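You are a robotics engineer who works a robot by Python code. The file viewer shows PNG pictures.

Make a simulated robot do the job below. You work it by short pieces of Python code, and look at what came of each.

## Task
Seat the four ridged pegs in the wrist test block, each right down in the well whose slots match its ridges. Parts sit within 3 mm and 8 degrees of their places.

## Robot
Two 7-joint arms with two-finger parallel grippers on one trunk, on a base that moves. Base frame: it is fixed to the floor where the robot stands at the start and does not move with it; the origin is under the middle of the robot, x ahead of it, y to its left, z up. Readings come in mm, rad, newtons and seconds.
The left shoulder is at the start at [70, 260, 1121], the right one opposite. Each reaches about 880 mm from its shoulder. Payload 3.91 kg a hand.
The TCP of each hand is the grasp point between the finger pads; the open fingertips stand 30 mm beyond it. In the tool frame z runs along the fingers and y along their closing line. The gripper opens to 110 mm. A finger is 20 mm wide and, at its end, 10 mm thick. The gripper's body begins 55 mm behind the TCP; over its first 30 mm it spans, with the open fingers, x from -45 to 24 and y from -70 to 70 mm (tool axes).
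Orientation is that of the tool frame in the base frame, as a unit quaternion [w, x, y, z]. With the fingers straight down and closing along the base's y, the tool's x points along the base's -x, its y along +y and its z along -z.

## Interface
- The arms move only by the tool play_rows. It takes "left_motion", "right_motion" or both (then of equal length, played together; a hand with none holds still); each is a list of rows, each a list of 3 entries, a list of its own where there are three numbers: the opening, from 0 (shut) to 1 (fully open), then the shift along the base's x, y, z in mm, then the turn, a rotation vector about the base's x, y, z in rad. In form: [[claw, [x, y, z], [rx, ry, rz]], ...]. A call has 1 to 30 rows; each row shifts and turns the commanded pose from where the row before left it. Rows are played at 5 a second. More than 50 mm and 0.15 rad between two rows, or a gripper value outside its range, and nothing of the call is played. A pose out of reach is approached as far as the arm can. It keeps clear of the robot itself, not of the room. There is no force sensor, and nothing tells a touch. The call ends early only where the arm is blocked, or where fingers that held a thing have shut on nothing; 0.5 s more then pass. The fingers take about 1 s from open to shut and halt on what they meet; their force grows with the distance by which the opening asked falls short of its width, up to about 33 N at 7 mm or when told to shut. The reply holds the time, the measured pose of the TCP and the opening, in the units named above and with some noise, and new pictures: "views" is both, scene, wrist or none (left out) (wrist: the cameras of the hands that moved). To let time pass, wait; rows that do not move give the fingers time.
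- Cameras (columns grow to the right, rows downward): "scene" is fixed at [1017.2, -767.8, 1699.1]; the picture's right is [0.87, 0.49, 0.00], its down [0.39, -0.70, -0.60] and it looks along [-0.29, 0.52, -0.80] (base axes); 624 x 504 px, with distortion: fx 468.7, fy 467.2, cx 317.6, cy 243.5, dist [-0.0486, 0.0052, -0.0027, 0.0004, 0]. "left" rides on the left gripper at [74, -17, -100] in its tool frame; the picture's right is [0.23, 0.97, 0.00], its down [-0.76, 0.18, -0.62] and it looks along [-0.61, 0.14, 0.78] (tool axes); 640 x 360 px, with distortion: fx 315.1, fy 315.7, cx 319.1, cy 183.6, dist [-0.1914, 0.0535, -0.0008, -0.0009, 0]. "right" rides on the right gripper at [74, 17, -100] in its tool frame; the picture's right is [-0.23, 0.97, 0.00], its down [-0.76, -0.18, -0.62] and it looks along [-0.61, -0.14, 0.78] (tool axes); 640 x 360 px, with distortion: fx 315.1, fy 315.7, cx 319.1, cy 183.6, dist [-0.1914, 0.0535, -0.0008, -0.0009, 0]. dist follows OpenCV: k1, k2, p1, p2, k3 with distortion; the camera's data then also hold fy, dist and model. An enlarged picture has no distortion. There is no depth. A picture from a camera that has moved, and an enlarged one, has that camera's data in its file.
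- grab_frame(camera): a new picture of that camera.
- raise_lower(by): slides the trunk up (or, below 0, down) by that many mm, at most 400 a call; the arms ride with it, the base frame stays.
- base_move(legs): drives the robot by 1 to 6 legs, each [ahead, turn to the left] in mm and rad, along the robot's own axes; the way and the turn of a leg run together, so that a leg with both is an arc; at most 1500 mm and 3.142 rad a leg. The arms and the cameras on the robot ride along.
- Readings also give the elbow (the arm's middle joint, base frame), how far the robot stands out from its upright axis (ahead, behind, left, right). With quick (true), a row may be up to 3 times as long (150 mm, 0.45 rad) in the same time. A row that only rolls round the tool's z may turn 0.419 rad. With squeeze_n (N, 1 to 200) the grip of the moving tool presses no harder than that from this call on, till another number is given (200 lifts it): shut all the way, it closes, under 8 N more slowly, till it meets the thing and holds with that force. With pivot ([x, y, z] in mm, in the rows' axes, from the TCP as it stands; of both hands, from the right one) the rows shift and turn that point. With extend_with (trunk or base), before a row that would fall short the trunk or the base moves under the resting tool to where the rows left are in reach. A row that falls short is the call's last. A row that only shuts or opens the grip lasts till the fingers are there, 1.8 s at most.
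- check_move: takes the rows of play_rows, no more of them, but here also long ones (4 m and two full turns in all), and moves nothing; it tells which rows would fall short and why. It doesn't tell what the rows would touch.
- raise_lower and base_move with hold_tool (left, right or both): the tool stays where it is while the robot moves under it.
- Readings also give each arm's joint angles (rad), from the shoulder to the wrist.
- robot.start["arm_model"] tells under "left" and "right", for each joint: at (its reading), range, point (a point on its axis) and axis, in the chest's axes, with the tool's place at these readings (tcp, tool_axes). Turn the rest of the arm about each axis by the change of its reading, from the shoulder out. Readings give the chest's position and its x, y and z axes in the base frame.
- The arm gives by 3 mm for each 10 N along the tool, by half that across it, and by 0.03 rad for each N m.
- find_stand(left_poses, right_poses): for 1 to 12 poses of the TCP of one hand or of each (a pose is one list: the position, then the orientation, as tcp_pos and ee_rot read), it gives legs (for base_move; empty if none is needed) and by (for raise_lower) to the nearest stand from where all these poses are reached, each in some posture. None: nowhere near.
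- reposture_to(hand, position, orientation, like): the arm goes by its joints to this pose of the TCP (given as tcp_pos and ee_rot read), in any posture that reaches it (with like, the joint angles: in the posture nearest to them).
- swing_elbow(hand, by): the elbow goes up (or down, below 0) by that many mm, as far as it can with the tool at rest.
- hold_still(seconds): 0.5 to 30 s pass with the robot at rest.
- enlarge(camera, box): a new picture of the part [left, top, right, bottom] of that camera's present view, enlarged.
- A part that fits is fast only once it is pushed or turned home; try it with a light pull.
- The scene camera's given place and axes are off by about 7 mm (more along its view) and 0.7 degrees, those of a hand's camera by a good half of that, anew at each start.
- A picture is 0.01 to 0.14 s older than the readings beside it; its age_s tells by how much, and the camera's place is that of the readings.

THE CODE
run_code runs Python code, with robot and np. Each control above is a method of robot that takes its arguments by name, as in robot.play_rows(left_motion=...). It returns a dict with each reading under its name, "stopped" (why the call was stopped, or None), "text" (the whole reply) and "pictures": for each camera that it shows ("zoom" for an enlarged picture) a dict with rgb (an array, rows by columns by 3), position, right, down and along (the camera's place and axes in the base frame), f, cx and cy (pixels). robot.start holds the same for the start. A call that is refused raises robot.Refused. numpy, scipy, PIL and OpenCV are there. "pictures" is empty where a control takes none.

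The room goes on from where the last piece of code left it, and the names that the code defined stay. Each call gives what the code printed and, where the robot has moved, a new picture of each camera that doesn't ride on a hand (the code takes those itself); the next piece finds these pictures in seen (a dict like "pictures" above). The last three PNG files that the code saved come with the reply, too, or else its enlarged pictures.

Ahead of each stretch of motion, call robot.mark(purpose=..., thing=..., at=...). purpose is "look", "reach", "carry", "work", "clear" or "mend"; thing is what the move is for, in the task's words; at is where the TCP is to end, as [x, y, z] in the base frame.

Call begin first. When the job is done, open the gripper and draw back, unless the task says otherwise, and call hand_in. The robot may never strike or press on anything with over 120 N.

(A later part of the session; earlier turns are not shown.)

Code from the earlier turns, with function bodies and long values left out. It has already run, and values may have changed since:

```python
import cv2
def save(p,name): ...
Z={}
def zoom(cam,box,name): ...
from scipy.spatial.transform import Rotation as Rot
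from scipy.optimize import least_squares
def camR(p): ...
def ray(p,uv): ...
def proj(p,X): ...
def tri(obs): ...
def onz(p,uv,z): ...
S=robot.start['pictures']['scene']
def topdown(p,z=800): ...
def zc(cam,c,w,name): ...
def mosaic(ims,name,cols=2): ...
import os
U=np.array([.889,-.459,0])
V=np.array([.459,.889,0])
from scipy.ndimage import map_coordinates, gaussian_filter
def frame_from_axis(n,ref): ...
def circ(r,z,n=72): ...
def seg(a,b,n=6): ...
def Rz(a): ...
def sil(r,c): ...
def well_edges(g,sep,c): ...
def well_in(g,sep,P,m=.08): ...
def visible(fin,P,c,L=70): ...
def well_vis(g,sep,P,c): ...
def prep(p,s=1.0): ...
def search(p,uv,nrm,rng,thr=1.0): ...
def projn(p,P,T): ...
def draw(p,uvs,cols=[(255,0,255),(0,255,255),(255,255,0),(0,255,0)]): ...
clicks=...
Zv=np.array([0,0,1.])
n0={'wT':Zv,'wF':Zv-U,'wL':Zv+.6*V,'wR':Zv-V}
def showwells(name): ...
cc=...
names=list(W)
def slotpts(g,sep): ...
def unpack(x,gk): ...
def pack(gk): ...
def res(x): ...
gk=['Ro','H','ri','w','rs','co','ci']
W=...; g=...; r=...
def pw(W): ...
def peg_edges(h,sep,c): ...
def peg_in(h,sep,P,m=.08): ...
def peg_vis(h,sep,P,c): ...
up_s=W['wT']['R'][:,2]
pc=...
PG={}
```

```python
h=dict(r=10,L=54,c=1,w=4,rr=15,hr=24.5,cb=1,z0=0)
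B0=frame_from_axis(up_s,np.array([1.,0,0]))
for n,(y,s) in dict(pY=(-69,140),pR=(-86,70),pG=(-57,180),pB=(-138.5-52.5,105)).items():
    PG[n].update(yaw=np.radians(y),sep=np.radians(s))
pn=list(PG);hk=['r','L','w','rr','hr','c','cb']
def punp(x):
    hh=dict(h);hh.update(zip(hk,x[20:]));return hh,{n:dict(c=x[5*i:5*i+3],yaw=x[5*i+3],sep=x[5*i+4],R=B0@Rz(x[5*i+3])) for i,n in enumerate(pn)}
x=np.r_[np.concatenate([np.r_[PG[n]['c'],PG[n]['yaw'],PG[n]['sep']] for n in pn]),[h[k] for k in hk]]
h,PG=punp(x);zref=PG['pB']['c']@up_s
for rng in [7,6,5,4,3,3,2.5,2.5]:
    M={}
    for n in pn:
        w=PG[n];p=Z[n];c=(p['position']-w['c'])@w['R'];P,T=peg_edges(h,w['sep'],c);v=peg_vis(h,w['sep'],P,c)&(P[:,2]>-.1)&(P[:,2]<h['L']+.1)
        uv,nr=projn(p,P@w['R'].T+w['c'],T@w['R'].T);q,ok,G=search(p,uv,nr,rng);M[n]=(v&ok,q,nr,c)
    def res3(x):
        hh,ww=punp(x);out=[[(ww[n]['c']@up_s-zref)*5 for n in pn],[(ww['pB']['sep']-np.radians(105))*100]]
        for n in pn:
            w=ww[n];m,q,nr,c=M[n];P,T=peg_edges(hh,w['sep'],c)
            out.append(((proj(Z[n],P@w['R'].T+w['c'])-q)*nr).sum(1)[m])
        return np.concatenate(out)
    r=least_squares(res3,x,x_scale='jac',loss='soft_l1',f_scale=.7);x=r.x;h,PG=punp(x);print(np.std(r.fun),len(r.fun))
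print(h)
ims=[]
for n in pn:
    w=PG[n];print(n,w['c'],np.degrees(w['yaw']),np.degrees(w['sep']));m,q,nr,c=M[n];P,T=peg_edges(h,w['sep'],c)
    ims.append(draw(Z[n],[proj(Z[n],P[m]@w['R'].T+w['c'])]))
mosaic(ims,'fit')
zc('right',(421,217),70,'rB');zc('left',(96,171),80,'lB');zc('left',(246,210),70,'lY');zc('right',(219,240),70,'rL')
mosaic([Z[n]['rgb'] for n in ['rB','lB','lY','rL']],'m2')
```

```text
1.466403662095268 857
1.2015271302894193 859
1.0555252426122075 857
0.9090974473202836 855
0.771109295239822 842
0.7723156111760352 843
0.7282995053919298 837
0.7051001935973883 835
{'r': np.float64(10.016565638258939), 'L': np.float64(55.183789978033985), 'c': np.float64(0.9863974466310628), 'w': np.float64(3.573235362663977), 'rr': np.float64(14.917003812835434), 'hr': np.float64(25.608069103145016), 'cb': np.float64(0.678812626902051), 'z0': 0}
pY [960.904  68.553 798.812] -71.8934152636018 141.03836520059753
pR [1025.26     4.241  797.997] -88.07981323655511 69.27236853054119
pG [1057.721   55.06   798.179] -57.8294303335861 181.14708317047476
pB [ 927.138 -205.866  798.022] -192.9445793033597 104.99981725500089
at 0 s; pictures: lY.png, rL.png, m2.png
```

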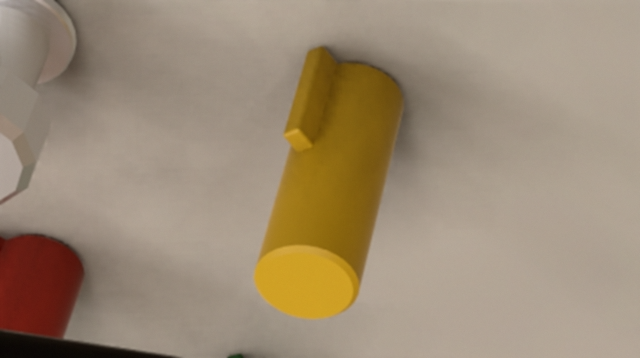

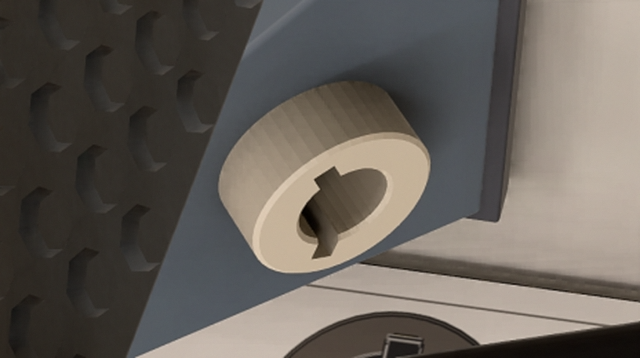

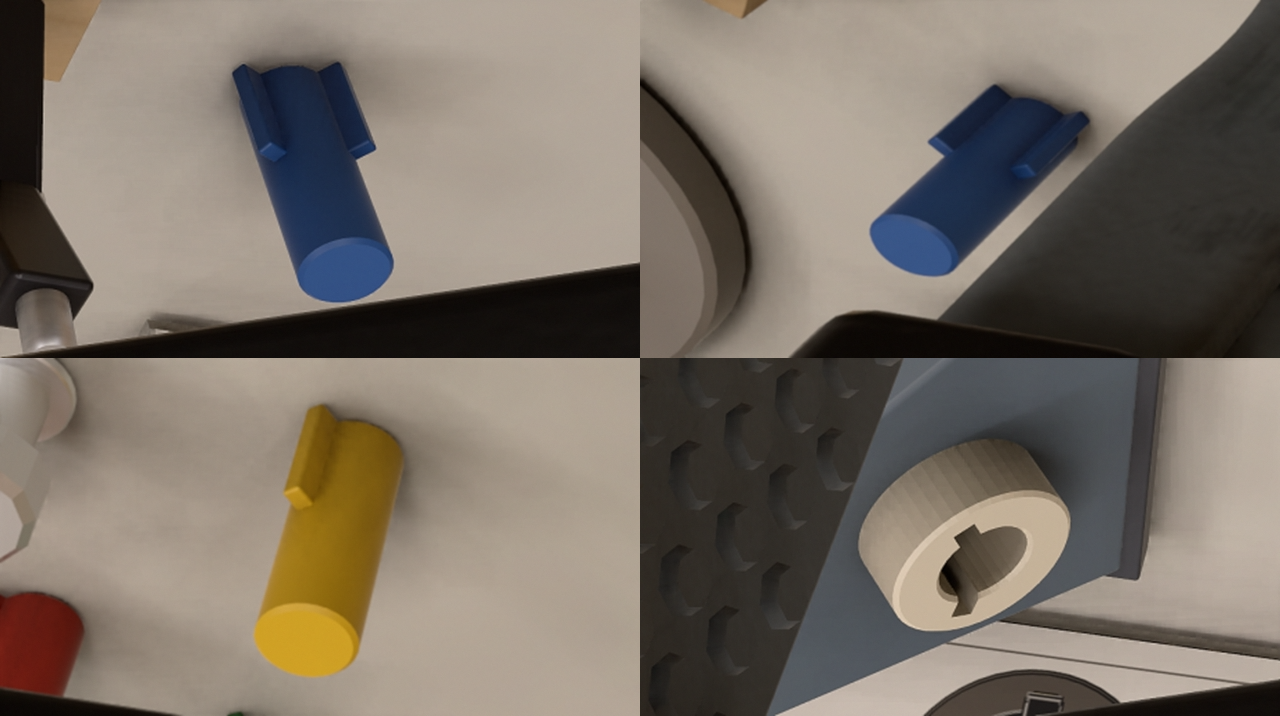

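```python
th=np.radians(-27.3);U=np.array([np.cos(th),np.sin(th),0]);V=np.array([-np.sin(th),np.cos(th),0])
def uvz(P): return np.array([P@U,P@V,P[2]])
def xyz(u,v,z=0): return u*U+v*V+z*Zv
def onplane(p,uv,n,d):
    o,r=ray(p,uv); return o+r*(d-o@n)/(r@n)
print('door bottom',uvz(onz(Z['rob'],(548,290),0)),uvz(onz(Z['rob'],(620,372),0)))
print('handle',uvz(onplane(S,(487,68),V,700)),uvz(onplane(S,(441,50),V,650)))
p=Z['post1'];a=uvz(onz(p,(27,348),800));print(a,uvz(onplane(p,(325,332),V,a[1])),uvz(onz(p,(302,484),800)))
p=Z['poster'];a=uvz(onz(p,(330,236),800));print(a,uvz(onplane(p,(576,279),V,a[1])))
print('disc',uvz(onz(p,(206,198),810)),uvz(onz(p,(217,160),880)))
AM=robot.start['arm_model']
def rod(a,t):
    K=np.array([[0,-a[2],a[1]],[a[2],0,-a[0]],[-a[1],a[0],0]]);return np.eye(3)+np.sin(t)*K+(1-np.cos(t))*K@K
AMn={s:{k:np.array(v,float) for k,v in AM[s].items()} for s in AM}
for s in AMn: AMn[s]['axis']/=np.linalg.norm(AMn[s]['axis'],axis=1)[:,None]
def fk(s,q):
    m=AMn[s];R=np.eye(3);t=np.zeros(3);pts=[];ax=[]
    for i in range(7):
        pts.append(R@m['point'][i]+t);ax.append(R@m['axis'][i])
        Ri=rod(m['axis'][i],q[i]-m['at'][i]);t=t+R@(m['point'][i]-Ri@m['point'][i]);R=R@Ri
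    return R@m['tcp']+t,R@m['tool_axes'].T,np.array(pts),np.array(ax)
for s in AMn:
    print(fk(s,np.zeros(7)))
def quat(R): 
    q=Rot.from_matrix(R).as_quat();return [float(q[3]),float(q[0]),float(q[1]),float(q[2])]
def qR(q): return Rot.from_quat([q[1],q[2],q[3],q[0]]).as_matrix()
match=dict(pB='wF',pY='wL',pR='wT',pG='wR')
FL=np.diag([1.,-1,-1])
poses=[]
for pn_,wn in match.items():
    poses.append([list(PG[pn_]['c']+Zv*63),quat(Rz(np.pi)@FL)])
    a=W[wn]['R'][:,2]
    for d in (45,85):
        poses.append([list(W[wn]['c']+a*d),quat(frame_from_axis(-a,-U+Zv*.01))])
for k in ['right_poses','left_poses']:
    try:
        print(robot.find_stand(**{k:[[float(x) for x in p[0]+p[1]] for p in poses]})['text'])
    except Exception as e: print(e)
```

```text
door bottom [-124.625  739.896    0.   ] [270.586 729.22    0.   ]
handle [ 626.439  700.    1038.635] [ 512.154  650.    1045.334]
[994.583 243.276 800.   ] [1149.029  243.276 1063.719] [1175.737  330.449  800.   ]
[1133.616  197.167  800.   ] [1285.619  197.167 1063.231]
disc [1036.03   114.587  810.   ] [1029.165  121.827  880.   ]
(array([  70.053,  260.011, -877.972]), array([[-1., -0.,  0.],
       [-0.,  1., -0.],
       [-0., -0., -1.]]), array([[  69.8  ,  187.9  ,    0.1  ],
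       [  69.806,  260.3  ,    0.088],
       [  69.796,  260.229, -113.358],
       [ 100.834,  260.195, -378.284],
       [  69.972,  260.16 , -610.425],
       [  70.006,  260.024, -687.972],
       [  70.01 ,  260.054, -742.972]]), array([[ 0., -1.,  0.],
       [ 1.,  0.,  0.],
       [-0.,  0.,  1.],
       [-0., -1.,  0.],
       [ 1., -0.,  0.],
       [-0., -1.,  0.],
       [-0.,  0.,  1.]]))
(array([  70.051, -260.121, -877.875]), array([[-1., -0.,  0.],
       [-0.,  1.,  0.],
       [-0.,  0., -1.]]), array([[  69.8  , -187.6  ,    0.1  ],
       [  69.795, -260.   ,    0.113],
       [  69.861, -260.042, -113.45 ],
       [ 100.961, -260.068, -378.252],
       [  69.89 , -260.033, -610.337],
       [  70.026, -260.052, -687.875],
       [  70.036, -260.049, -742.875]]), array([[ 0., -1.,  0.],
       [-1., -0., -0.],
       [ 0.,  0., -1.],
       [ 0., -1., -0.],
       [-1., -0., -0.],
       [-0., -1., -0.],
       [ 0.,  0., -1.]]))
legs: None
by: None
legs: None
by: None
at 0 s; pictures: scene
```

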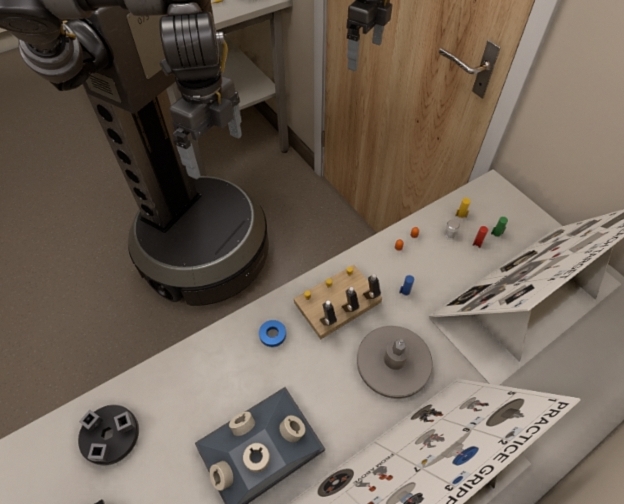

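```python
import time
def chest_of(u,v,hd,z):   # hd relative to the table normal, degrees
    return xyz(u,v,z),Rz(th+np.radians(hd))
def ik(s,P,Rt,q0,full=True,it=60,null=.5):
    m=AMn[s];lo,hi=m['range'].T;q=np.array(q0,float)
    for k in range(it):
        t,R,pts,ax=fk(s,q)
        Jp=np.cross(ax,t-pts).T/300;Jr=ax.T
        if full: er=Rot.from_matrix(Rt@R.T).as_rotvec()
        else:
            er=np.cross(R[:,2],Rt[:,2]);Pz=np.eye(3)-np.outer(R[:,2],R[:,2]);Jr=Pz@Jr
        e=np.r_[(P-t)/300,er];J=np.vstack([Jp,Jr])
        Ji=J.T@np.linalg.inv(J@J.T+1e-3*np.eye(6))
        gr=np.exp(-(q-lo)/.3)-np.exp(-(hi-q)/.3)
        dq=Ji@e+(np.eye(7)-Ji@J)@gr*null*(k<it-5)
        dq*=min(1,.4/np.abs(dq).max()) if np.abs(dq).max()>0 else 1
        q=np.clip(q+dq,lo,hi)
    return q,np.linalg.norm(e)*300,np.minimum(q-lo,hi-q)
def margin(s,st,P,a):
    C,Rc=chest_of(*st);Rt=Rc.T@frame_from_axis(a,np.array([.3,.5,.1]));best=None
    for q0 in ([.8,.5,-.8,1.2,-.5,-.8,0],[1.9,.5,-2.1,1.2,-1.1,.6,0]):
        q,e,mg=ik(s,Rc.T@(P-C),Rt,q0,False,25)
        v=mg[:6].min() if e<2 else -e/100
        if best is None or v>best[0]: best=(v,q)
    return best
TG={n:(PG[n]['c']+Zv*63,-Zv) for n in PG};TG.update({n+'u':(PG[n]['c']+Zv*160,-Zv) for n in PG})
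TG.update({n:(W[n]['c']+W[n]['R'][:,2]*75,-W[n]['R'][:,2]) for n in W})
t0=time.time()
for st in [(430,280,20,1350),(450,280,10,1350),(480,280,0,1350),(500,-200,0,1350),(550,-200,0,1330),(520,-100,-10,1330),(550,0,-20,1300),(550,50,-30,1300)]:
    for s in ['left','right']:
        print(st,s,{n:round(float(margin(s,st,*TG[n])[0]),2) for n in TG})
print(time.time()-t0)
```

```text
(430, 280, 20, 1350) left {'pY': 0.39, 'pR': 0.33, 'pG': 0.39, 'pB': -1.16, 'pYu': 0.4, 'pRu': 0.36, 'pGu': 0.39, 'pBu': -1.22, 'wT': -6.54, 'wF': -7.46, 'wL': -4.65, 'wR': -8.62}
(430, 280, 20, 1350) right {'pY': 0.14, 'pR': 0.23, 'pG': 0.06, 'pB': 0.42, 'pYu': 0.15, 'pRu': 0.27, 'pGu': 0.07, 'pBu': 0.39, 'wT': 0.32, 'wF': 0.62, 'wL': 0.08, 'wR': -1.07}
(450, 280, 10, 1350) left {'pY': 0.4, 'pR': 0.41, 'pG': 0.42, 'pB': 0.01, 'pYu': 0.39, 'pRu': 0.4, 'pGu': 0.4, 'pBu': 0.02, 'wT': -4.86, 'wF': -7.0, 'wL': -2.79, 'wR': -7.27}
(450, 280, 10, 1350) right {'pY': -0.11, 'pR': 0.01, 'pG': -0.99, 'pB': 0.41, 'pYu': -0.17, 'pRu': 0.02, 'pGu': -1.09, 'pBu': 0.4, 'wT': 0.34, 'wF': 0.6, 'wL': 0.07, 'wR': -1.1}
(480, 280, 0, 1350) left {'pY': 0.39, 'pR': 0.42, 'pG': 0.43, 'pB': 0.26, 'pYu': 0.21, 'pRu': 0.39, 'pGu': 0.37, 'pBu': 0.24, 'wT': -3.78, 'wF': -5.05, 'wL': -1.69, 'wR': -5.72}
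(480, 280, 0, 1350) right {'pY': -0.88, 'pR': -0.91, 'pG': -2.08, 'pB': 0.38, 'pYu': -0.96, 'pRu': -0.97, 'pGu': -1.99, 'pBu': 0.39, 'wT': 0.35, 'wF': 0.59, 'wL': 0.06, 'wR': -1.13}
(500, -200, 0, 1350) left {'pY': 0.65, 'pR': 0.56, 'pG': 0.51, 'pB': 0.49, 'pYu': 0.36, 'pRu': 0.34, 'pGu': 0.36, 'pBu': 0.34, 'wT': 0.25, 'wF': 0.33, 'wL': 0.8, 'wR': -2.83}
(500, -200, 0, 1350) right {'pY': -6.12, 'pR': -6.47, 'pG': -7.05, 'pB': -4.09, 'pYu': -7.17, 'pRu': -6.33, 'pGu': -7.3, 'pBu': -4.6, 'wT': 0.29, 'wF': 0.33, 'wL': -2.65, 'wR': 0.89}
(550, -200, 0, 1330) left {'pY': 0.69, 'pR': 0.56, 'pG': 0.56, 'pB': 0.47, 'pYu': 0.58, 'pRu': 0.28, 'pGu': 0.3, 'pBu': 0.28, 'wT': 0.3, 'wF': 0.16, 'wL': 0.8, 'wR': -2.81}
(550, -200, 0, 1330) right {'pY': -6.96, 'pR': -6.48, 'pG': -7.21, 'pB': -5.02, 'pYu': -7.58, 'pRu': -6.77, 'pGu': -7.02, 'pBu': -4.55, 'wT': 0.34, 'wF': 0.17, 'wL': -2.16, 'wR': 0.92}
(520, -100, -10, 1330) left {'pY': 0.78, 'pR': 0.66, 'pG': 0.68, 'pB': 0.46, 'pYu': 0.58, 'pRu': 0.49, 'pGu': 0.55, 'pBu': 0.25, 'wT': 0.26, 'wF': 0.14, 'wL': 0.84, 'wR': -2.51}
(520, -100, -10, 1330) right {'pY': -7.46, 'pR': -7.73, 'pG': -6.84, 'pB': -3.99, 'pYu': -6.89, 'pRu': -6.78, 'pGu': -7.48, 'pBu': -3.98, 'wT': 0.31, 'wF': 0.42, 'wL': -2.0, 'wR': 0.78}
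(550, 0, -20, 1300) left {'pY': 0.39, 'pR': 0.46, 'pG': 0.62, 'pB': 0.16, 'pYu': 0.2, 'pRu': 0.27, 'pGu': 0.45, 'pBu': -0.39, 'wT': 0.24, 'wF': -0.06, 'wL': 0.64, 'wR': -2.58}
(550, 0, -20, 1300) right {'pY': -6.49, 'pR': -6.37, 'pG': -6.93, 'pB': -2.98, 'pYu': -6.02, 'pRu': -5.88, 'pGu': -6.6, 'pBu': -3.0, 'wT': 0.34, 'wF': 0.33, 'wL': -0.44, 'wR': 0.58}
(550, 50, -30, 1300) left {'pY': 0.3, 'pR': 0.34, 'pG': 0.49, 'pB': 0.07, 'pYu': 0.11, 'pRu': 0.15, 'pGu': 0.32, 'pBu': -0.87, 'wT': 0.36, 'wF': -0.2, 'wL': 0.56, 'wR': -2.12}
(550, 50, -30, 1300) right {'pY': -6.08, 'pR': -6.25, 'pG': -6.97, 'pB': -2.8, 'pYu': -5.75, 'pRu': -5.76, 'pGu': -6.49, 'pBu': -2.84, 'wT': 0.16, 'wF': 0.44, 'wL': -1.04, 'wR': -0.13}
1.7313854694366455
at 0 s; pictures: none, as the robot has not moved
```

```python
TG.update({n+'u':(W[n]['c']+W[n]['R'][:,2]*120,-W[n]['R'][:,2]) for n in W})
out=[]
t0=time.time()
for u in (460,500,540):
  for v in (-200,-150,-100,-50):
    for hd in (0,-10,-20,-30):
      for z in (1300,1370):
        st=(u,v,hd,z);d={n:round(float(margin('left',st,*TG[n])[0]),2) for n in ['pY','pR','pBu','wT','wTu','wF','wFu']}
        d['wR']=round(float(margin('right',st,*TG['wR'])[0]),2);out.append((min(v for k,v in d.items() if k!='wTu'),st,d))
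out.sort(key=lambda x:-x[0])
for o in out[:25]:print(o)
print(time.time()-t0)
for uv in [(298,375),(352,318),(255,352)]:
    print([onz(Z['rob'],uv,z) for z in (250,300)])
```

```text
(0.22, (460, -200, -10, 1370), {'pY': 0.84, 'pR': 0.69, 'pBu': 0.37, 'wT': 0.37, 'wTu': 0.37, 'wF': 0.37, 'wFu': 0.22, 'wR': 0.53})
(0.22, (500, -200, 0, 1370), {'pY': 0.7, 'pR': 0.6, 'pBu': 0.37, 'wT': 0.23, 'wTu': 0.26, 'wF': 0.37, 'wFu': 0.22, 'wR': 0.89})
(0.21, (460, -150, -10, 1370), {'pY': 0.84, 'pR': 0.68, 'pBu': 0.36, 'wT': 0.31, 'wTu': 0.33, 'wF': 0.36, 'wFu': 0.21, 'wR': 0.53})
(0.15, (460, -200, 0, 1300), {'pY': 0.48, 'pR': 0.45, 'pBu': 0.28, 'wT': 0.18, 'wTu': 0.19, 'wF': 0.3, 'wFu': 0.15, 'wR': 0.87})
(0.13, (460, -200, 0, 1370), {'pY': 0.64, 'pR': 0.59, 'pBu': 0.38, 'wT': 0.13, 'wTu': 0.16, 'wF': 0.46, 'wFu': 0.32, 'wR': 0.83})
(0.13, (460, -100, -10, 1370), {'pY': 0.84, 'pR': 0.67, 'pBu': 0.36, 'wT': 0.13, 'wTu': 0.15, 'wF': 0.36, 'wFu': 0.22, 'wR': 0.43})
(0.13, (500, -100, -10, 1370), {'pY': 0.89, 'pR': 0.73, 'pBu': 0.35, 'wT': 0.21, 'wTu': 0.24, 'wF': 0.27, 'wFu': 0.13, 'wR': 0.71})
(0.13, (540, -200, 0, 1370), {'pY': 0.77, 'pR': 0.64, 'pBu': 0.36, 'wT': 0.29, 'wTu': 0.3, 'wF': 0.28, 'wFu': 0.13, 'wR': 0.91})
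(0.13, (540, -150, 0, 1370), {'pY': 0.77, 'pR': 0.63, 'pBu': 0.35, 'wT': 0.17, 'wTu': 0.16, 'wF': 0.27, 'wFu': 0.13, 'wR': 0.9})
(0.12, (500, -200, -10, 1370), {'pY': 0.87, 'pR': 0.76, 'pBu': 0.37, 'wT': 0.39, 'wTu': 0.39, 'wF': 0.27, 'wFu': 0.12, 'wR': 0.68})
(0.12, (500, -150, -10, 1370), {'pY': 0.9, 'pR': 0.75, 'pBu': 0.36, 'wT': 0.37, 'wTu': 0.37, 'wF': 0.26, 'wFu': 0.12, 'wR': 0.73})
(0.08, (540, -50, -10, 1370), {'pY': 0.7, 'pR': 0.77, 'pBu': 0.24, 'wT': 0.09, 'wTu': 0.14, 'wF': 0.22, 'wFu': 0.08, 'wR': 0.78})
(0.07, (500, -150, 0, 1370), {'pY': 0.7, 'pR': 0.59, 'pBu': 0.37, 'wT': 0.07, 'wTu': 0.1, 'wF': 0.36, 'wFu': 0.22, 'wR': 0.87})
(0.06, (460, -200, -10, 1300), {'pY': 0.68, 'pR': 0.51, 'pBu': 0.2, 'wT': 0.37, 'wTu': 0.37, 'wF': 0.21, 'wFu': 0.06, 'wR': 0.66})
(0.06, (500, -200, 0, 1300), {'pY': 0.52, 'pR': 0.45, 'pBu': 0.26, 'wT': 0.26, 'wTu': 0.26, 'wF': 0.21, 'wFu': 0.06, 'wR': 0.9})
(0.05, (460, -100, -10, 1300), {'pY': 0.7, 'pR': 0.49, 'pBu': 0.26, 'wT': 0.17, 'wTu': 0.18, 'wF': 0.2, 'wFu': 0.05, 'wR': 0.67})
(0.05, (500, -150, 0, 1300), {'pY': 0.51, 'pR': 0.45, 'pBu': 0.29, 'wT': 0.11, 'wTu': 0.13, 'wF': 0.2, 'wFu': 0.05, 'wR': 0.89})
(0.04, (460, -150, -10, 1300), {'pY': 0.73, 'pR': 0.51, 'pBu': 0.23, 'wT': 0.34, 'wTu': 0.34, 'wF': 0.19, 'wFu': 0.04, 'wR': 0.71})
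(0.04, (500, -50, -10, 1370), {'pY': 0.78, 'pR': 0.7, 'pBu': 0.35, 'wT': 0.04, 'wTu': 0.05, 'wF': 0.3, 'wFu': 0.16, 'wR': 0.59})
(0.04, (540, -100, -10, 1370), {'pY': 0.84, 'pR': 0.81, 'pBu': 0.28, 'wT': 0.26, 'wTu': 0.27, 'wF': 0.19, 'wFu': 0.04, 'wR': 0.78})
(0.03, (460, -150, 0, 1370), {'pY': 0.64, 'pR': 0.56, 'pBu': 0.38, 'wT': 0.03, 'wTu': 0.02, 'wF': 0.46, 'wFu': 0.31, 'wR': 0.82})
(0.03, (500, -200, -20, 1370), {'pY': 0.98, 'pR': 1.03, 'pBu': 0.47, 'wT': 0.4, 'wTu': 0.39, 'wF': 0.18, 'wFu': 0.03, 'wR': 0.33})
(0.03, (500, -100, -20, 1370), {'pY': 0.9, 'pR': 0.99, 'pBu': 0.3, 'wT': 0.38, 'wTu': 0.38, 'wF': 0.18, 'wFu': 0.03, 'wR': 0.3})
(0.02, (460, -150, 0, 1300), {'pY': 0.47, 'pR': 0.44, 'pBu': 0.3, 'wT': 0.02, 'wTu': 0.02, 'wF': 0.29, 'wFu': 0.15, 'wR': 0.85})
(0.02, (460, -50, -10, 1300), {'pY': 0.63, 'pR': 0.47, 'pBu': 0.29, 'wT': 0.02, 'wTu': 0.02, 'wF': 0.23, 'wFu': 0.09, 'wR': 0.55})
7.376833200454712
[array([-58.423, -68.991, 250.   ]), array([-21.31 , -93.103, 300.   ])]
[array([-59.793, 150.847, 250.   ]), array([-22.632, 119.15 , 300.   ])]
[array([-203.733,  -64.694,  250.   ]), array([-161.605,  -88.954,  300.   ])]
at 0 s; pictures: none, as the robot has not moved
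```

```python
zc('right',(195,200),220,'fR0');zc('right',(490,150),220,'fR1');zc('left',(175,150),220,'fL0');zc('left',(465,200),220,'fL1')
mosaic([Z[n]['rgb'] for n in ['fR0','fR1','fL0','fL1']],'m2')
zc('right',(205,162),80,'tR0');zc('right',(464,112),80,'tR1');zc('left',(192,113),80,'tL0');zc('left',(445,166),80,'tL1')
for f in os.listdir('.'):
    if f.endswith('.png') and f!='m2.png': os.remove(f)
mosaic([Z[n]['rgb'] for n in ['tR0','tR1','tL0','tL1']],'m3')
for st in [(560,0,62,1250),(560,40,60,1300),(580,60,55,1350),(560,100,50,1350),(520,140,45,1350),(560,100,55,1390),(500,200,35,1350),(480,250,27,1350),(500,260,27,1390),(600,60,65,1390)]:
    print(st,{n:margin('right',st,*TG[n]) for n in ['pG']})
```

```text
(560, 0, 62, 1250) {'pG': (np.float64(0.24334143668944444), array([ 1.506, -0.158, -2.206,  0.698, -1.088,  0.419,  0.002]))}
(560, 40, 60, 1300) {'pG': (np.float64(0.30661737904315883), array([ 1.408, -0.095, -2.074,  0.811, -1.097,  0.203,  0.001]))}
(580, 60, 55, 1350) {'pG': (np.float64(0.17196770070475928), array([ 0.773, -0.229, -0.355,  0.699, -0.873, -1.453, -0.   ]))}
(560, 100, 50, 1350) {'pG': (np.float64(0.16650252379278363), array([ 0.749, -0.235, -0.37 ,  0.744, -1.022, -1.469, -0.   ]))}
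(520, 140, 45, 1350) {'pG': (np.float64(0.20010939721821547), array([ 1.274, -0.201, -2.008,  0.752, -1.104,  0.062,  0.001]))}
(560, 100, 55, 1390) {'pG': (np.float64(0.27506399487251704), array([ 1.188, -0.126, -1.957,  0.707, -1.07 , -0.009,  0.001]))}
(500, 200, 35, 1350) {'pG': (np.float64(0.14484161390487282), array([ 1.259, -0.257, -1.987,  0.783, -1.125,  0.014,  0.001]))}
(480, 250, 27, 1350) {'pG': (np.float64(0.1090810424019788), array([ 1.248, -0.292, -1.976,  0.787, -1.138, -0.01 ,  0.001]))}
(500, 260, 27, 1390) {'pG': (np.float64(0.12280078958283103), array([ 0.551, -0.279, -0.502,  0.914, -0.786, -1.504, -0.   ]))}
(600, 60, 65, 1390) {'pG': (np.float64(0.3958021942951954), array([ 1.203, -0.006, -1.94 ,  0.835, -1.058, -0.042,  0.   ]))}
at 0 s; pictures: m2.png, m3.png
```

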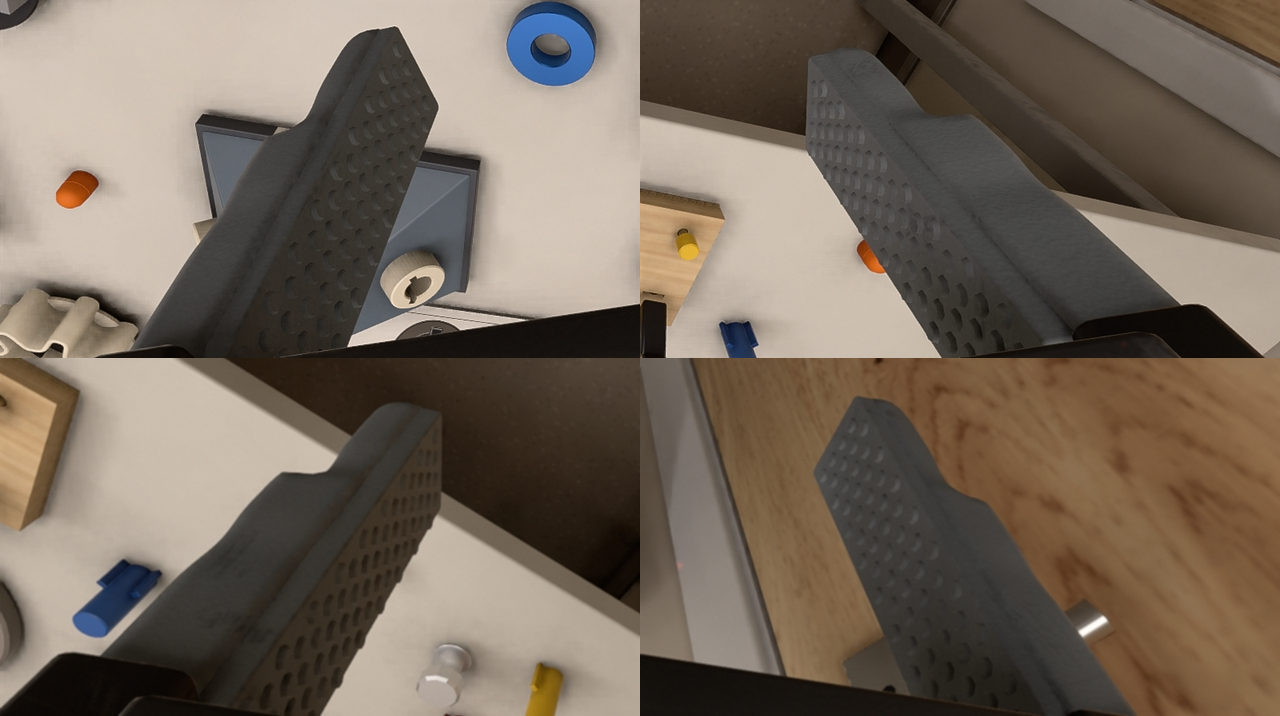

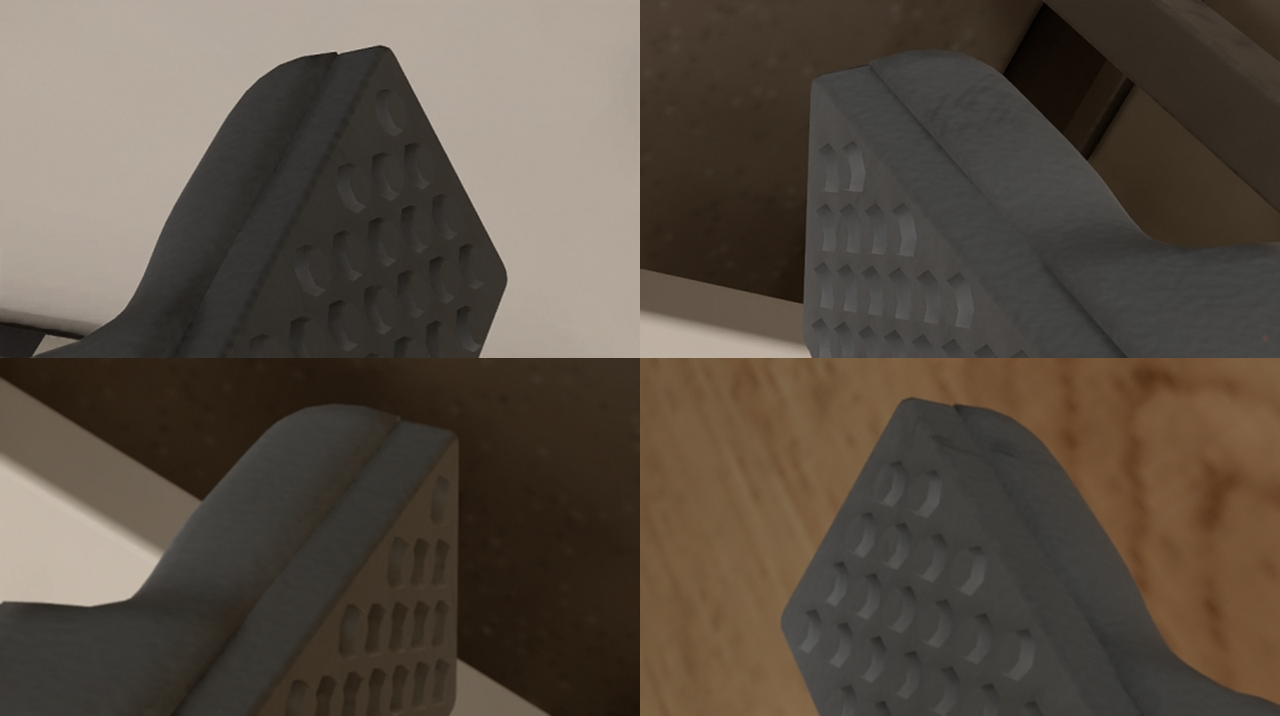

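```python
NOM={}
for s,n in [('right','tR0'),('left','tL0')]:
    L=[]
    for k in range(4):
        r=robot.grab_frame(camera=s);p=r['pictures'][s]
        if k==0: print(r['text'],r.keys())
        L.append(p['position'])
    print(np.array(L))
    Rt=qR(robot.start[s+'_ee_rot']);t=np.array(robot.start[s+'_tcp_pos']);p=Z[n]
    print((p['position']-t)@Rt,'\n',(Rt.T@camR(p)).T)
    NOM[s]=((p['position']-t)@Rt,Rt.T@camR(p))
def intool(p,ex):
    q=dict(p);q['position']=ex[0];q['right'],q['down'],q['along']=ex[1].T;return q
tips={'tR0':[(388,43),(509,279)],'tR1':[(172,77),(164,342)],'tL0':[(459,73),(457,343)],'tL1':[(265,38),(139,265)]}
for n in tips:
    s='right' if 'R' in n else 'left'
    print(n,[onz(intool(Z[n],NOM[s]),q,30) for q in tips[n]])
```

```text
taken dict_keys(['stopped', 'text', 'taken', 'pictures'])
[[ 472.  -304.  1245.8]
 [ 472.  -304.  1245.8]
 [ 472.  -304.  1245.8]
 [ 472.  -304.  1245.8]]
[  73.4     18.1   -100.147] 
 [[-0.226  0.974 -0.001]
 [-0.762 -0.178 -0.622]
 [-0.607 -0.14   0.783]]
taken dict_keys(['stopped', 'text', 'taken', 'pictures'])
[[ 548.3   99.8 1231.9]
 [ 548.3   99.8 1231.9]
 [ 548.3   99.8 1231.9]
 [ 548.3   99.8 1231.9]]
[  75.401  -17.4   -100.549] 
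 [[ 0.227  0.974 -0.003]
 [-0.761  0.176 -0.624]
 [-0.607  0.144  0.781]]
tR0 [array([  8.844, -50.216,  30.   ]), array([-10.82 , -50.305,  30.   ])]
tR1 [array([ 8.413, 61.892, 30.   ]), array([-11.046,  61.933,  30.   ])]
tL0 [array([ 10.96 , -52.697,  30.   ]), array([ -8.319, -52.694,  30.   ])]
tL1 [array([10.569, 59.779, 30.   ]), array([-9.166, 59.839, 30.   ])]
at 0 s; pictures: none, as the robot has not moved
```

```python
stA=(565,40,63,1350);stB=(465,-150,-10,1350)
def solve(s,st,P,R,q0):
    C,Rc=chest_of(*st)
    q,e,mg=ik(s,Rc.T@(P-C),Rc.T@R,q0,False,40)
    Rn=fk(s,q)[1];d=Rn.T@Rc.T@R;a=np.arctan2(d[1,0],d[0,0]);q[6]+=a*np.sign(fk(s,q)[3][6]@Rn[:,2]);q[6]=(q[6]+np.pi)%(2*np.pi)-np.pi
    return q,round(e,1)
qs=[1.5,.5,-1.8,1.2,-1.1,.2,0]
for pn_,wn in match.items():
    s='right' if pn_=='pG' else 'left'
    for d in ([-90,90] if pn_=='pG' else [-70,-35,0,35,70]):
        Rg=Rz(PG[pn_]['yaw']+np.radians(d))@FL;Ri=W[wn]['R']@Rz(np.radians(d))@FL
        print(pn_,d,solve(s,stA if pn_=='pG' else stB,TG[pn_][0],Rg,qs),solve(s,stB,TG[wn][0],Ri,qs),uvz(Rg[:,0]),uvz(Ri[:,0]))
```

```text
pB -70 (array([ 1.095,  1.142, -1.774,  1.759, -0.969, -0.301,  1.318]), np.float64(0.0)) (array([ 1.392, -0.341, -2.381,  1.686, -1.466, -0.82 ,  0.993]), np.float64(1.8)) [-0.564  0.826  0.   ] [0.711 0.045 0.701]
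pB -35 (array([ 1.095,  1.142, -1.774,  1.759, -0.969, -0.301,  1.929]), np.float64(0.0)) (array([ 1.392, -0.341, -2.381,  1.686, -1.466, -0.82 ,  1.604]), np.float64(1.8)) [-0.936  0.353  0.   ] [0.563 0.61  0.557]
pB 0 (array([ 1.095,  1.142, -1.774,  1.759, -0.969, -0.301,  2.54 ]), np.float64(0.0)) (array([ 1.392, -0.341, -2.381,  1.686, -1.466, -0.82 ,  2.215]), np.float64(1.8)) [-0.969 -0.248  0.   ] [0.212 0.954 0.212]
pB 35 (array([ 1.095,  1.142, -1.774,  1.759, -0.969, -0.301, -3.133]), np.float64(0.0)) (array([ 1.392, -0.341, -2.381,  1.686, -1.466, -0.82 ,  2.826]), np.float64(1.8)) [-0.651 -0.759  0.   ] [-0.217  0.953 -0.211]
pB 70 (array([ 1.095,  1.142, -1.774,  1.759, -0.969, -0.301, -2.522]), np.float64(0.0)) (array([ 1.392, -0.341, -2.381,  1.686, -1.466, -0.82 , -2.847]), np.float64(1.8)) [-0.098 -0.995  0.   ] [-0.567  0.608 -0.557]
pY -70 (array([ 0.626,  1.514, -1.539,  1.388, -0.662,  0.099,  2.808]), np.float64(0.0)) (array([ 1.14 ,  0.673, -1.633,  1.434, -0.659,  0.178,  2.788]), np.float64(0.0)) [-0.416 -0.909  0.   ] [-0.937 -0.264  0.228]
pY -35 (array([ 0.626,  1.514, -1.539,  1.388, -0.662,  0.099, -2.864]), np.float64(0.0)) (array([ 1.14 ,  0.673, -1.633,  1.434, -0.659,  0.178, -2.884]), np.float64(0.0)) [ 0.181 -0.984  0.   ] [-0.567 -0.629  0.532]
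pY 0 (array([ 0.626,  1.514, -1.539,  1.388, -0.662,  0.099, -2.253]), np.float64(0.0)) (array([ 1.14 ,  0.673, -1.633,  1.434, -0.659,  0.178, -2.274]), np.float64(0.0)) [ 0.712 -0.702  0.   ] [ 0.008 -0.766  0.643]
pY 35 (array([ 0.626,  1.514, -1.539,  1.388, -0.662,  0.099, -1.642]), np.float64(0.0)) (array([ 1.14 ,  0.673, -1.633,  1.434, -0.659,  0.178, -1.663]), np.float64(0.0)) [ 0.986 -0.167  0.   ] [ 0.58  -0.626  0.522]
pY 70 (array([ 0.626,  1.514, -1.539,  1.388, -0.662,  0.099, -1.032]), np.float64(0.0)) (array([ 1.14 ,  0.673, -1.633,  1.434, -0.659,  0.178, -1.052]), np.float64(0.0)) [0.903 0.429 0.   ] [ 0.942 -0.259  0.212]
pR -70 (array([ 0.906,  1.342, -1.631,  1.206, -0.853,  0.1  ,  2.511]), np.float64(0.0)) (array([ 1.547, -0.074, -2.098,  1.003, -1.107,  0.261,  1.146]), np.float64(0.0)) [-0.653 -0.757  0.   ] [ 0.171  0.985 -0.001]
pR -35 (array([ 0.906,  1.342, -1.631,  1.206, -0.853,  0.1  ,  3.122]), np.float64(0.0)) (array([ 1.547, -0.074, -2.098,  1.003, -1.107,  0.261,  1.757]), np.float64(0.0)) [-0.101 -0.995  0.   ] [-0.425  0.905  0.004]
pR 0 (array([ 0.906,  1.342, -1.631,  1.206, -0.853,  0.1  , -2.55 ]), np.float64(0.0)) (array([ 1.547, -0.074, -2.098,  1.003, -1.107,  0.261,  2.368]), np.float64(0.0)) [ 0.488 -0.873  0.   ] [-0.867  0.498  0.008]
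pR 35 (array([ 0.906,  1.342, -1.631,  1.206, -0.853,  0.1  , -1.94 ]), np.float64(0.0)) (array([ 1.547, -0.074, -2.098,  1.003, -1.107,  0.261,  2.979]), np.float64(0.0)) [ 0.9   -0.435  0.   ] [-0.996 -0.09   0.009]
pR 70 (array([ 0.906,  1.342, -1.631,  1.206, -0.853,  0.1  , -1.329]), np.float64(0.0)) (array([ 1.547, -0.074, -2.098,  1.003, -1.107,  0.261, -2.693]), np.float64(0.0)) [0.987 0.16  0.   ] [-0.764 -0.645  0.007]
pG -90 (array([ 1.295, -0.056, -2.024,  0.732, -1.072,  0.122,  2.516]), np.float64(0.0)) (array([ 1.183,  0.245, -1.938,  0.711, -0.452,  0.934,  0.066]), np.float64(0.0)) [-0.508 -0.861  0.   ] [ 0.569 -0.468 -0.676]
pG 90 (array([ 1.295, -0.056, -2.024,  0.732, -1.072,  0.122, -0.626]), np.float64(0.0)) (array([ 1.183,  0.245, -1.938,  0.711, -0.452,  0.934, -3.075]), np.float64(0.0)) [0.508 0.861 0.   ] [-0.569  0.468  0.676]
at 0 s; pictures: none, as the robot has not moved
```

```python
ST=dict(robot.start)
def upd(r,show=True):
    global ST
    ST={**ST,**r}
    if show: print(r['text'])
    return r
def pose(s): return np.array(ST[s+'_tcp_pos'],float),qR(ST[s+'_ee_rot'])
def blend(pts,rad):
    pts=[np.array(p,float) for p in pts];out=[pts[0]]
    for i in range(1,len(pts)-1):
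        a,b,c=pts[i-1:i+2];la,lc=np.linalg.norm(a-b),np.linalg.norm(c-b)
        r_=rad[i-1] if hasattr(rad,'__len__') else rad
        p0=b+(a-b)/la*min(r_,la*(.75 if i==1 else .5));p2=b+(c-b)/lc*min(r_,lc*(.75 if i==len(pts)-2 else .5))
        for t in np.linspace(0,1,20): out.append((1-t)**2*p0+2*t*(1-t)*b+t*t*p2)
    out.append(pts[-1]);return np.array(out)
def mkrows(P0,R0,pts,R1,claw,rad=80,vmax=42,wmax=.12,rot=(0,1),n=None,claw0=None,nmin=2):
    C=blend([P0]+list(pts),rad);s=np.r_[0,np.cumsum(np.linalg.norm(np.diff(C,axis=0),axis=1))]+np.arange(len(C))*1e-9
    rv=Rot.from_matrix(R1@R0.T).as_rotvec()
    for N in ([n] if n else range(nmin,90)):
        k=np.arange(N)+.5;w=np.minimum(1,np.minimum(k,N-k)/2.5);f=np.r_[0,np.cumsum(w)]/w.sum()
        P=np.c_[[np.interp(f*s[-1],s,C[:,i]) for i in range(3)]].T
        fr=np.clip((f-rot[0])/(rot[1]-rot[0]),0,1)
        dP=np.diff(P,axis=0);dr=np.diff(fr)[:,None]*rv
        if np.linalg.norm(dP,axis=1).max()<=vmax and np.linalg.norm(dr,axis=1).max()<=wmax: break
    return [[float(claw),[float(x) for x in dP[i]],[float(x) for x in dr[i]]] for i in range(N)]
gp=PG['pG']['c']+Zv*63
robot.mark(purpose='reach',thing='green ridged peg',at=[float(x) for x in gp])
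r=upd(robot.raise_lower(by=230,hold_tool='both'))
C,Rc=chest_of(*stA);pr=Rc.T@(gp-C);pr[2]=1170
DEL=dict(pG=50,pB=-25,pY=-85,pR=-70)
RgG=Rz(PG['pG']['yaw']+np.radians(DEL['pG']-180))@FL
rowsR=mkrows(*pose('right'),[pr],Rc.T@RgG,.4,n=12)
rowsL=mkrows(*pose('left'),[[350,380,1135]],Rz(np.pi)@FL,.4,n=12)
print(pr,robot.check_move(left_motion=rowsL,right_motion=rowsR)['text'])
```

```text
t: 4.1
left_tcp_pos: [622.0, 117.8, 1130.1]
left_ee_rot: [-0.001, 0.0, 1.0, 0.0]
left_grip_width: 110.1
left_joint angles: [1.862, 0.093, -2.077, 1.183, -1.232, 0.447, 2.665]
left_elbow: [437.9, 267.2, 1448.4]
right_tcp_pos: [545.0, -321.8, 1143.9]
right_ee_rot: [0.001, 0.0, 1.0, 0.0]
right_grip_width: 109.9
right_joint angles: [2.077, 0.611, -2.269, 1.723, -1.126, 0.347, 2.616]
right_elbow: [360.5, -455.1, 1490.2]
trunk travel left (down, up): [-861.0, 79.0]
robot x, y, heading: [-1.4, -2.3, 0.001]
stands out: [674.0, 284.0, 349.0, 541.0]
chest position: [0.6, 0.4, 1349.5]
chest axes: [[1.0, 0.0, -0.0002], [0.0, 1.0, 0.0], [0.0002, 0.0, 1.0]]
[ 598.943  -87.251 1170.   ] right hand would fall short: row 6, 7, 8, 9, 10, 11, 12 (row 6: joint 5, 7 at its end (1 is at the shoulder); short by 6.0 mm and 0.017 rad; another posture of the arm reaches the last pose; with extend_with the robot looks for a place from which the rows are in reach)
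at 4 s; pictures: scene
```

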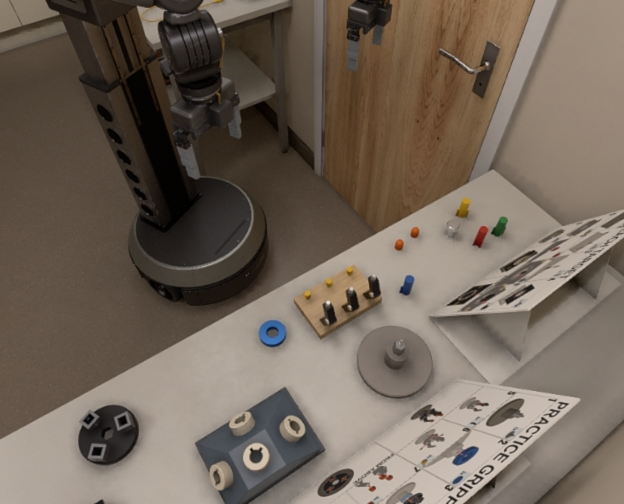

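```python
print('orange',uvz(onz(Z['fR0'],(82,182),800)),'beige',uvz(onz(Z['fR0'],(135,325),820)),uvz(onz(Z['fR0'],(35,290),820)))
DEL['pG']=135
RgG=Rz(PG['pG']['yaw']+np.radians(DEL['pG']-180))@FL
def longrows(P0,R0,seq,claw=.4):
    rows=[]
    for P,R in seq:
        rows.append([claw,[float(x) for x in P-P0],[float(x) for x in Rot.from_matrix(R@R0.T).as_rotvec()]]);P0,R0=P,R
    return rows
def inrob(st,P,R):
    C,Rc=chest_of(*st);C=C*[1,1,0];return Rc.T@(P-C),Rc.T@R
def wellpose(pn_,d):
    w=W[match[pn_]];return w['c']+w['R'][:,2]*d,w['R']@Rz(np.radians(DEL[pn_]))@FL
def pegpose(pn_,d):
    return PG[pn_]['c']+Zv*(63+d),Rz(PG[pn_]['yaw']+np.radians(DEL[pn_]-(180 if pn_=='pG' else 0)))@FL
seq=[inrob(stA,*pegpose('pG',d)) for d in (310,0,260)]+[inrob(stB,*wellpose('pG',d)) for d in (150,45,200)]
print('R',robot.check_move(right_motion=longrows(*pose('right'),seq))['text'])
for stB_ in [stB,(440,-170,-10,1350),(450,-200,-5,1350)]:
  seq=[(np.array([350,380,1135.]),Rz(np.pi)@FL)]+[inrob(stB_,*pegpose('pB',d)) for d in (0,170)]+[inrob(stB_,*wellpose('pB',d)) for d in (110,45,110)]+[inrob(stB_,*pegpose('pY',d)) for d in (170,0,170)]+[inrob(stB_,*wellpose('pY',d)) for d in (140,45)]
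  print('L',robot.check_move(left_motion=longrows(*pose('left'),seq))['text'])
  seq=[(np.array([350,380,1135.]),Rz(np.pi)@FL)]+[inrob(stB_,*pegpose('pR',d)) for d in (0,170)]+[inrob(stB_,*wellpose('pR',d)) for d in (130,45,150)]
  print('L',robot.check_move(left_motion=longrows(*pose('left'),seq))['text'])
```

```text
orange [1059.325 -382.519  800.   ] beige [1200.544 -357.05   820.   ] [1172.379 -427.57   820.   ]
R every row is in reach
L left hand would fall short: row 4, 6, 7, 8, 9, 10, 11 (row 4: joint 2, 5 at its end (1 is at the shoulder); short by 41.0 mm and 0.192 rad; another posture of the arm reaches the last pose; with extend_with the robot looks for a place from which the rows are in reach)
L every row is in reach
L left hand would fall short: row 7, 8, 9, 10, 11 (row 7: joint 3, 5 at its end (1 is at the shoulder); short by 635.0 mm and 2.758 rad; another posture of the arm reaches the last pose; with extend_with the robot looks for a place from which the rows are in reach)
L every row is in reach
L left hand would fall short: row 7, 8, 9, 10, 11 (row 7: joint 3 at its end (1 is at the shoulder); short by 583.0 mm and 2.531 rad; another posture of the arm reaches the last pose; with extend_with the robot looks for a place from which the rows are in reach)
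L every row is in reach
at 4 s; pictures: scene
```

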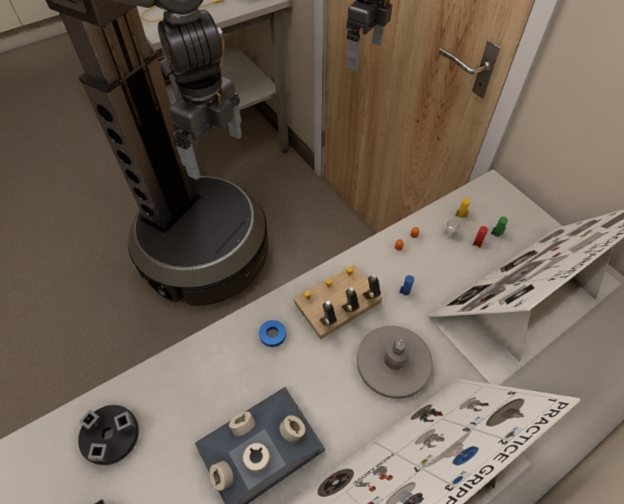

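```python
def track(s,q,seq,null=.02):
    P0,R0=fk(s,q)[:2];out=[]
    for P,R in seq:
        P=P-[0,0,1350];rv=Rot.from_matrix(R@R0.T).as_rotvec();worst=9
        for t in np.linspace(0,1,20):
            q,e,mg=ik(s,P0+(P-P0)*t,Rot.from_rotvec(rv*t).as_matrix()@R0,q,True,7,null);worst=min(worst,mg.min() if e<2 else -e/100)
        out.append((round(float(worst),2),q.round(2)));P0,R0=P,R
    return out
for stB_ in [(440,-170,-10,1350),(450,-200,-5,1350),(440,-230,-5,1350),(470,-250,0,1350),(450,-280,0,1350)]:
  print(stB_)
  seq=[(np.array([350,380,1135.]),Rz(np.pi)@FL)]
  for n in ['pY','pR','pB']: seq+=[inrob(stB_,*pegpose(n,d)) for d in (0,170)]+[inrob(stB_,*wellpose(n,d)) for d in (110,45)]
  o=track('left',np.array(ST['left_joint angles']),seq);print([a for a,b in o],o[5][1],o[8][1],o[-2][1],o[-1][1])
  seq=[inrob(stA,*pegpose('pG',d)) for d in (310,0,260)]+[inrob(stB_,*wellpose('pG',d)) for d in (150,45,200)]
  o=track('right',np.array(ST['right_joint angles']),seq);print([a for a,b in o],o[1][1],o[4][1])
```

```text
(440, -170, -10, 1350)
[0.06, 0.06, 0.06, 0.06, 0.41, 0.38, 0.1, 0.1, 0.26, 0.32, 0.09, -0.02, 0.03] [ 1.12  1.26 -1.95  1.04 -0.79  0.25  2.52] [ 1.47 -0.08 -2.11  0.81 -1.1   0.28  1.  ] [ 1.5  -0.37 -2.45  1.83 -1.44 -0.76  1.92] [ 1.38 -0.22 -2.4   1.6  -1.25 -0.88  1.5 ]
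[0.3, 0.22, 0.22, 0.3, 0.22, 0.23] [ 1.39 -0.09 -2.35  0.86 -0.85  0.32  1.99] [ 1.1  -0.02 -2.07  0.25 -0.31  1.16  2.54]
(450, -200, -5, 1350)
[0.06, 0.06, 0.09, 0.09, 0.47, 0.44, 0.13, 0.13, 0.26, 0.26, 0.12, 0.0, 0.02] [ 1.16  1.12 -2.    0.85 -0.82  0.34  2.43] [ 1.48 -0.14 -2.17  0.83 -1.06  0.32  0.99] [ 1.5  -0.39 -2.45  1.86 -1.44 -0.81  1.89] [ 1.38 -0.22 -2.39  1.63 -1.23 -0.93  1.43]
[0.3, 0.22, 0.22, 0.3, 0.62, 0.62] [ 1.39 -0.09 -2.35  0.86 -0.85  0.32  1.99] [ 1.1   0.22 -1.74  0.68 -0.6   0.79  2.31]
(440, -230, -5, 1350)
[0.06, 0.06, 0.13, 0.13, 0.51, 0.48, 0.18, 0.18, 0.33, 0.33, 0.13, 0.0, 0.02] [ 1.13  1.01 -2.09  0.56 -0.79  0.56  2.37] [ 1.5  -0.07 -2.19  0.88 -1.04  0.32  0.98] [ 1.49 -0.3  -2.46  1.91 -1.45 -0.88  1.88] [ 1.39 -0.13 -2.39  1.68 -1.18 -0.98  1.37]
[0.3, 0.22, 0.22, 0.3, 0.52, 0.52] [ 1.39 -0.09 -2.35  0.86 -0.85  0.32  1.99] [ 1.11  0.12 -1.76  0.57 -0.58  0.82  2.34]
(470, -250, 0, 1350)
[0.06, 0.06, 0.17, 0.17, 0.54, 0.42, 0.2, 0.2, 0.3, 0.3, 0.15, -0.03, -0.03] [ 1.14  0.91 -2.14  0.46 -0.8   0.61  2.32] [ 1.51 -0.1  -2.17  0.98 -1.03  0.27  1.  ] [ 1.49 -0.4  -2.51  1.96 -1.47 -0.89  1.96] [ 1.38 -0.2  -2.42  1.72 -1.21 -1.01  1.42]
[0.3, 0.22, 0.22, 0.3, 0.55, 0.58] [ 1.39 -0.09 -2.35  0.86 -0.85  0.32  1.99] [ 1.05  0.38 -1.64  1.02 -0.53  0.53  2.42]
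(450, -280, 0, 1350)
[0.06, 0.06, 0.25, 0.25, 0.62, -0.53, -0.44, -13.05, -2.78, -3.36, -4.04, -6.4, -6.24] [ 0.96  0.79 -2.57  0.06 -0.06  1.09  3.  ] [ 1.04 -0.31 -2.57  0.03  1.43  1.94 -3.  ] [ 1.49 -0.4  -2.57  0.66  1.47  2.01 -1.66] [ 1.04 -0.4  -2.57  0.03  1.47  2.01 -2.31]
[0.3, 0.22, 0.22, 0.3, 0.56, 0.59] [ 1.39 -0.09 -2.35  0.86 -0.85  0.32  1.99] [ 1.06  0.26 -1.64  0.86 -0.55  0.58  2.41]
at 4 s; pictures: none, as the robot has not moved
```

```python
stB=(455,-200,-5,1350)
C,Rc=chest_of(*stA)
rowsR=mkrows(*pose('right'),[pr],Rc.T@RgG,.4,n=12)
rowsL=mkrows(*pose('left'),[[370,370,1130]],Rz(np.radians(175))@FL,.4,n=12)
c=robot.check_move(left_motion=rowsL,right_motion=rowsR)['text'];print(c)
if 'every row' in c:
    r=upd(robot.play_rows(left_motion=rowsL,right_motion=rowsR,views='wrist'))
    mosaic([r['pictures'][s]['rgb'] for s in ['left','right']],'m2')
    V1=r
```

```text
every row is in reach
t: 6.9
left_tcp_pos: [370.9, 371.5, 1129.6]
left_ee_rot: [0.001, 0.042, 0.999, 0.002]
left_grip_width: 43.4
left_joint angles: [2.155, 1.031, -2.176, 2.391, -1.3, 0.126, 2.775]
left_elbow: [259.8, 570.9, 1455.6]
right_tcp_pos: [599.5, -89.0, 1170.4]
right_ee_rot: [-0.001, -0.353, 0.936, 0.0]
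right_grip_width: 44.2
right_joint angles: [2.007, 0.045, -2.157, 1.312, -1.133, 0.562, 2.108]
right_elbow: [421.6, -253.8, 1493.3]
left joints allow a turn about the tool's z of: [5.76, -0.175]
right joints allow a turn about the tool's z of: [1.047, -5.411]
trunk travel left (down, up): [-861.0, 79.0]
robot x, y, heading: [-1.4, -2.3, 0.001]
stands out: [654.0, 284.0, 647.0, 332.0]
chest position: [1.2, -0.5, 1349.1]
chest axes: [[1.0, -0.0001, -0.0003], [0.0001, 1.0, 0.0001], [0.0003, -0.0001, 1.0]]
at 7 s; pictures: scene, m2.png
```

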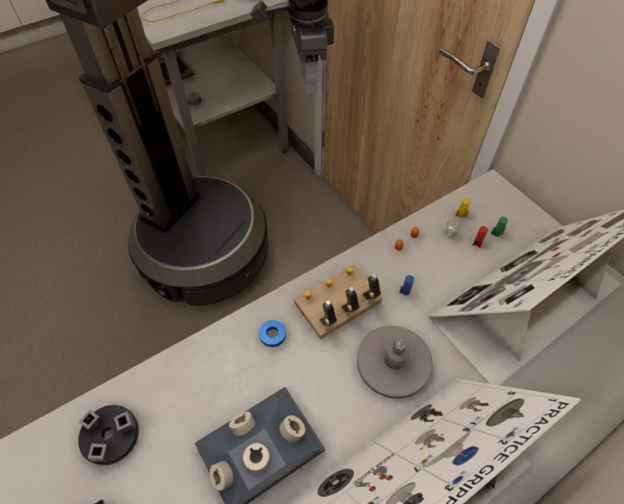

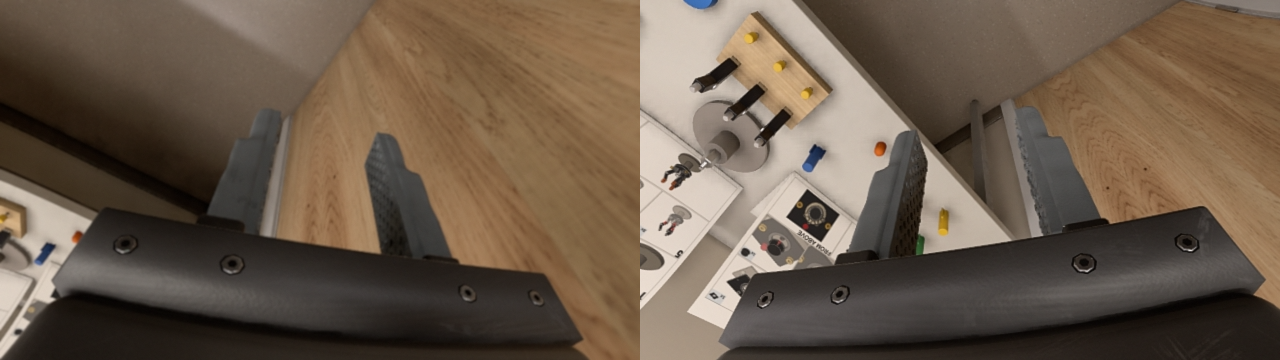

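```python
pl=V1['pictures']['left'];print([uvz(onz(pl,q,0)) for q in [(292,112),(335,57),(375,3)]])
pr_=V1['pictures']['right'];print([uvz(onz(pr_,q,0)) for q in [(380,95),(450,52),(530,5)]])
zc('right',(272,148),80,'uR0');zc('right',(388,122),80,'uR1');zc('left',(268,126),80,'uL0');zc('left',(382,150),80,'uL1')
zc('right',(174,157),70,'rB1');zc('right',(303,220),70,'rY1')
def clean():
    for f in os.listdir('.'):
        if f.endswith('.png'): os.remove(f)
clean()
mosaic([Z[n]['rgb'] for n in ['uR0','uR1','uL0','uL1','rB1','rY1']],'m3')
```

```text
[array([644.958, 711.679,   0.   ]), array([349.461, 718.383,   0.   ]), array([102.181, 713.436,  -0.   ])]
[array([611.775, 713.395,   0.   ]), array([274.133, 703.335,   0.   ]), array([-91.57 , 696.704,   0.   ])]
at 7 s; pictures: m3.png
```

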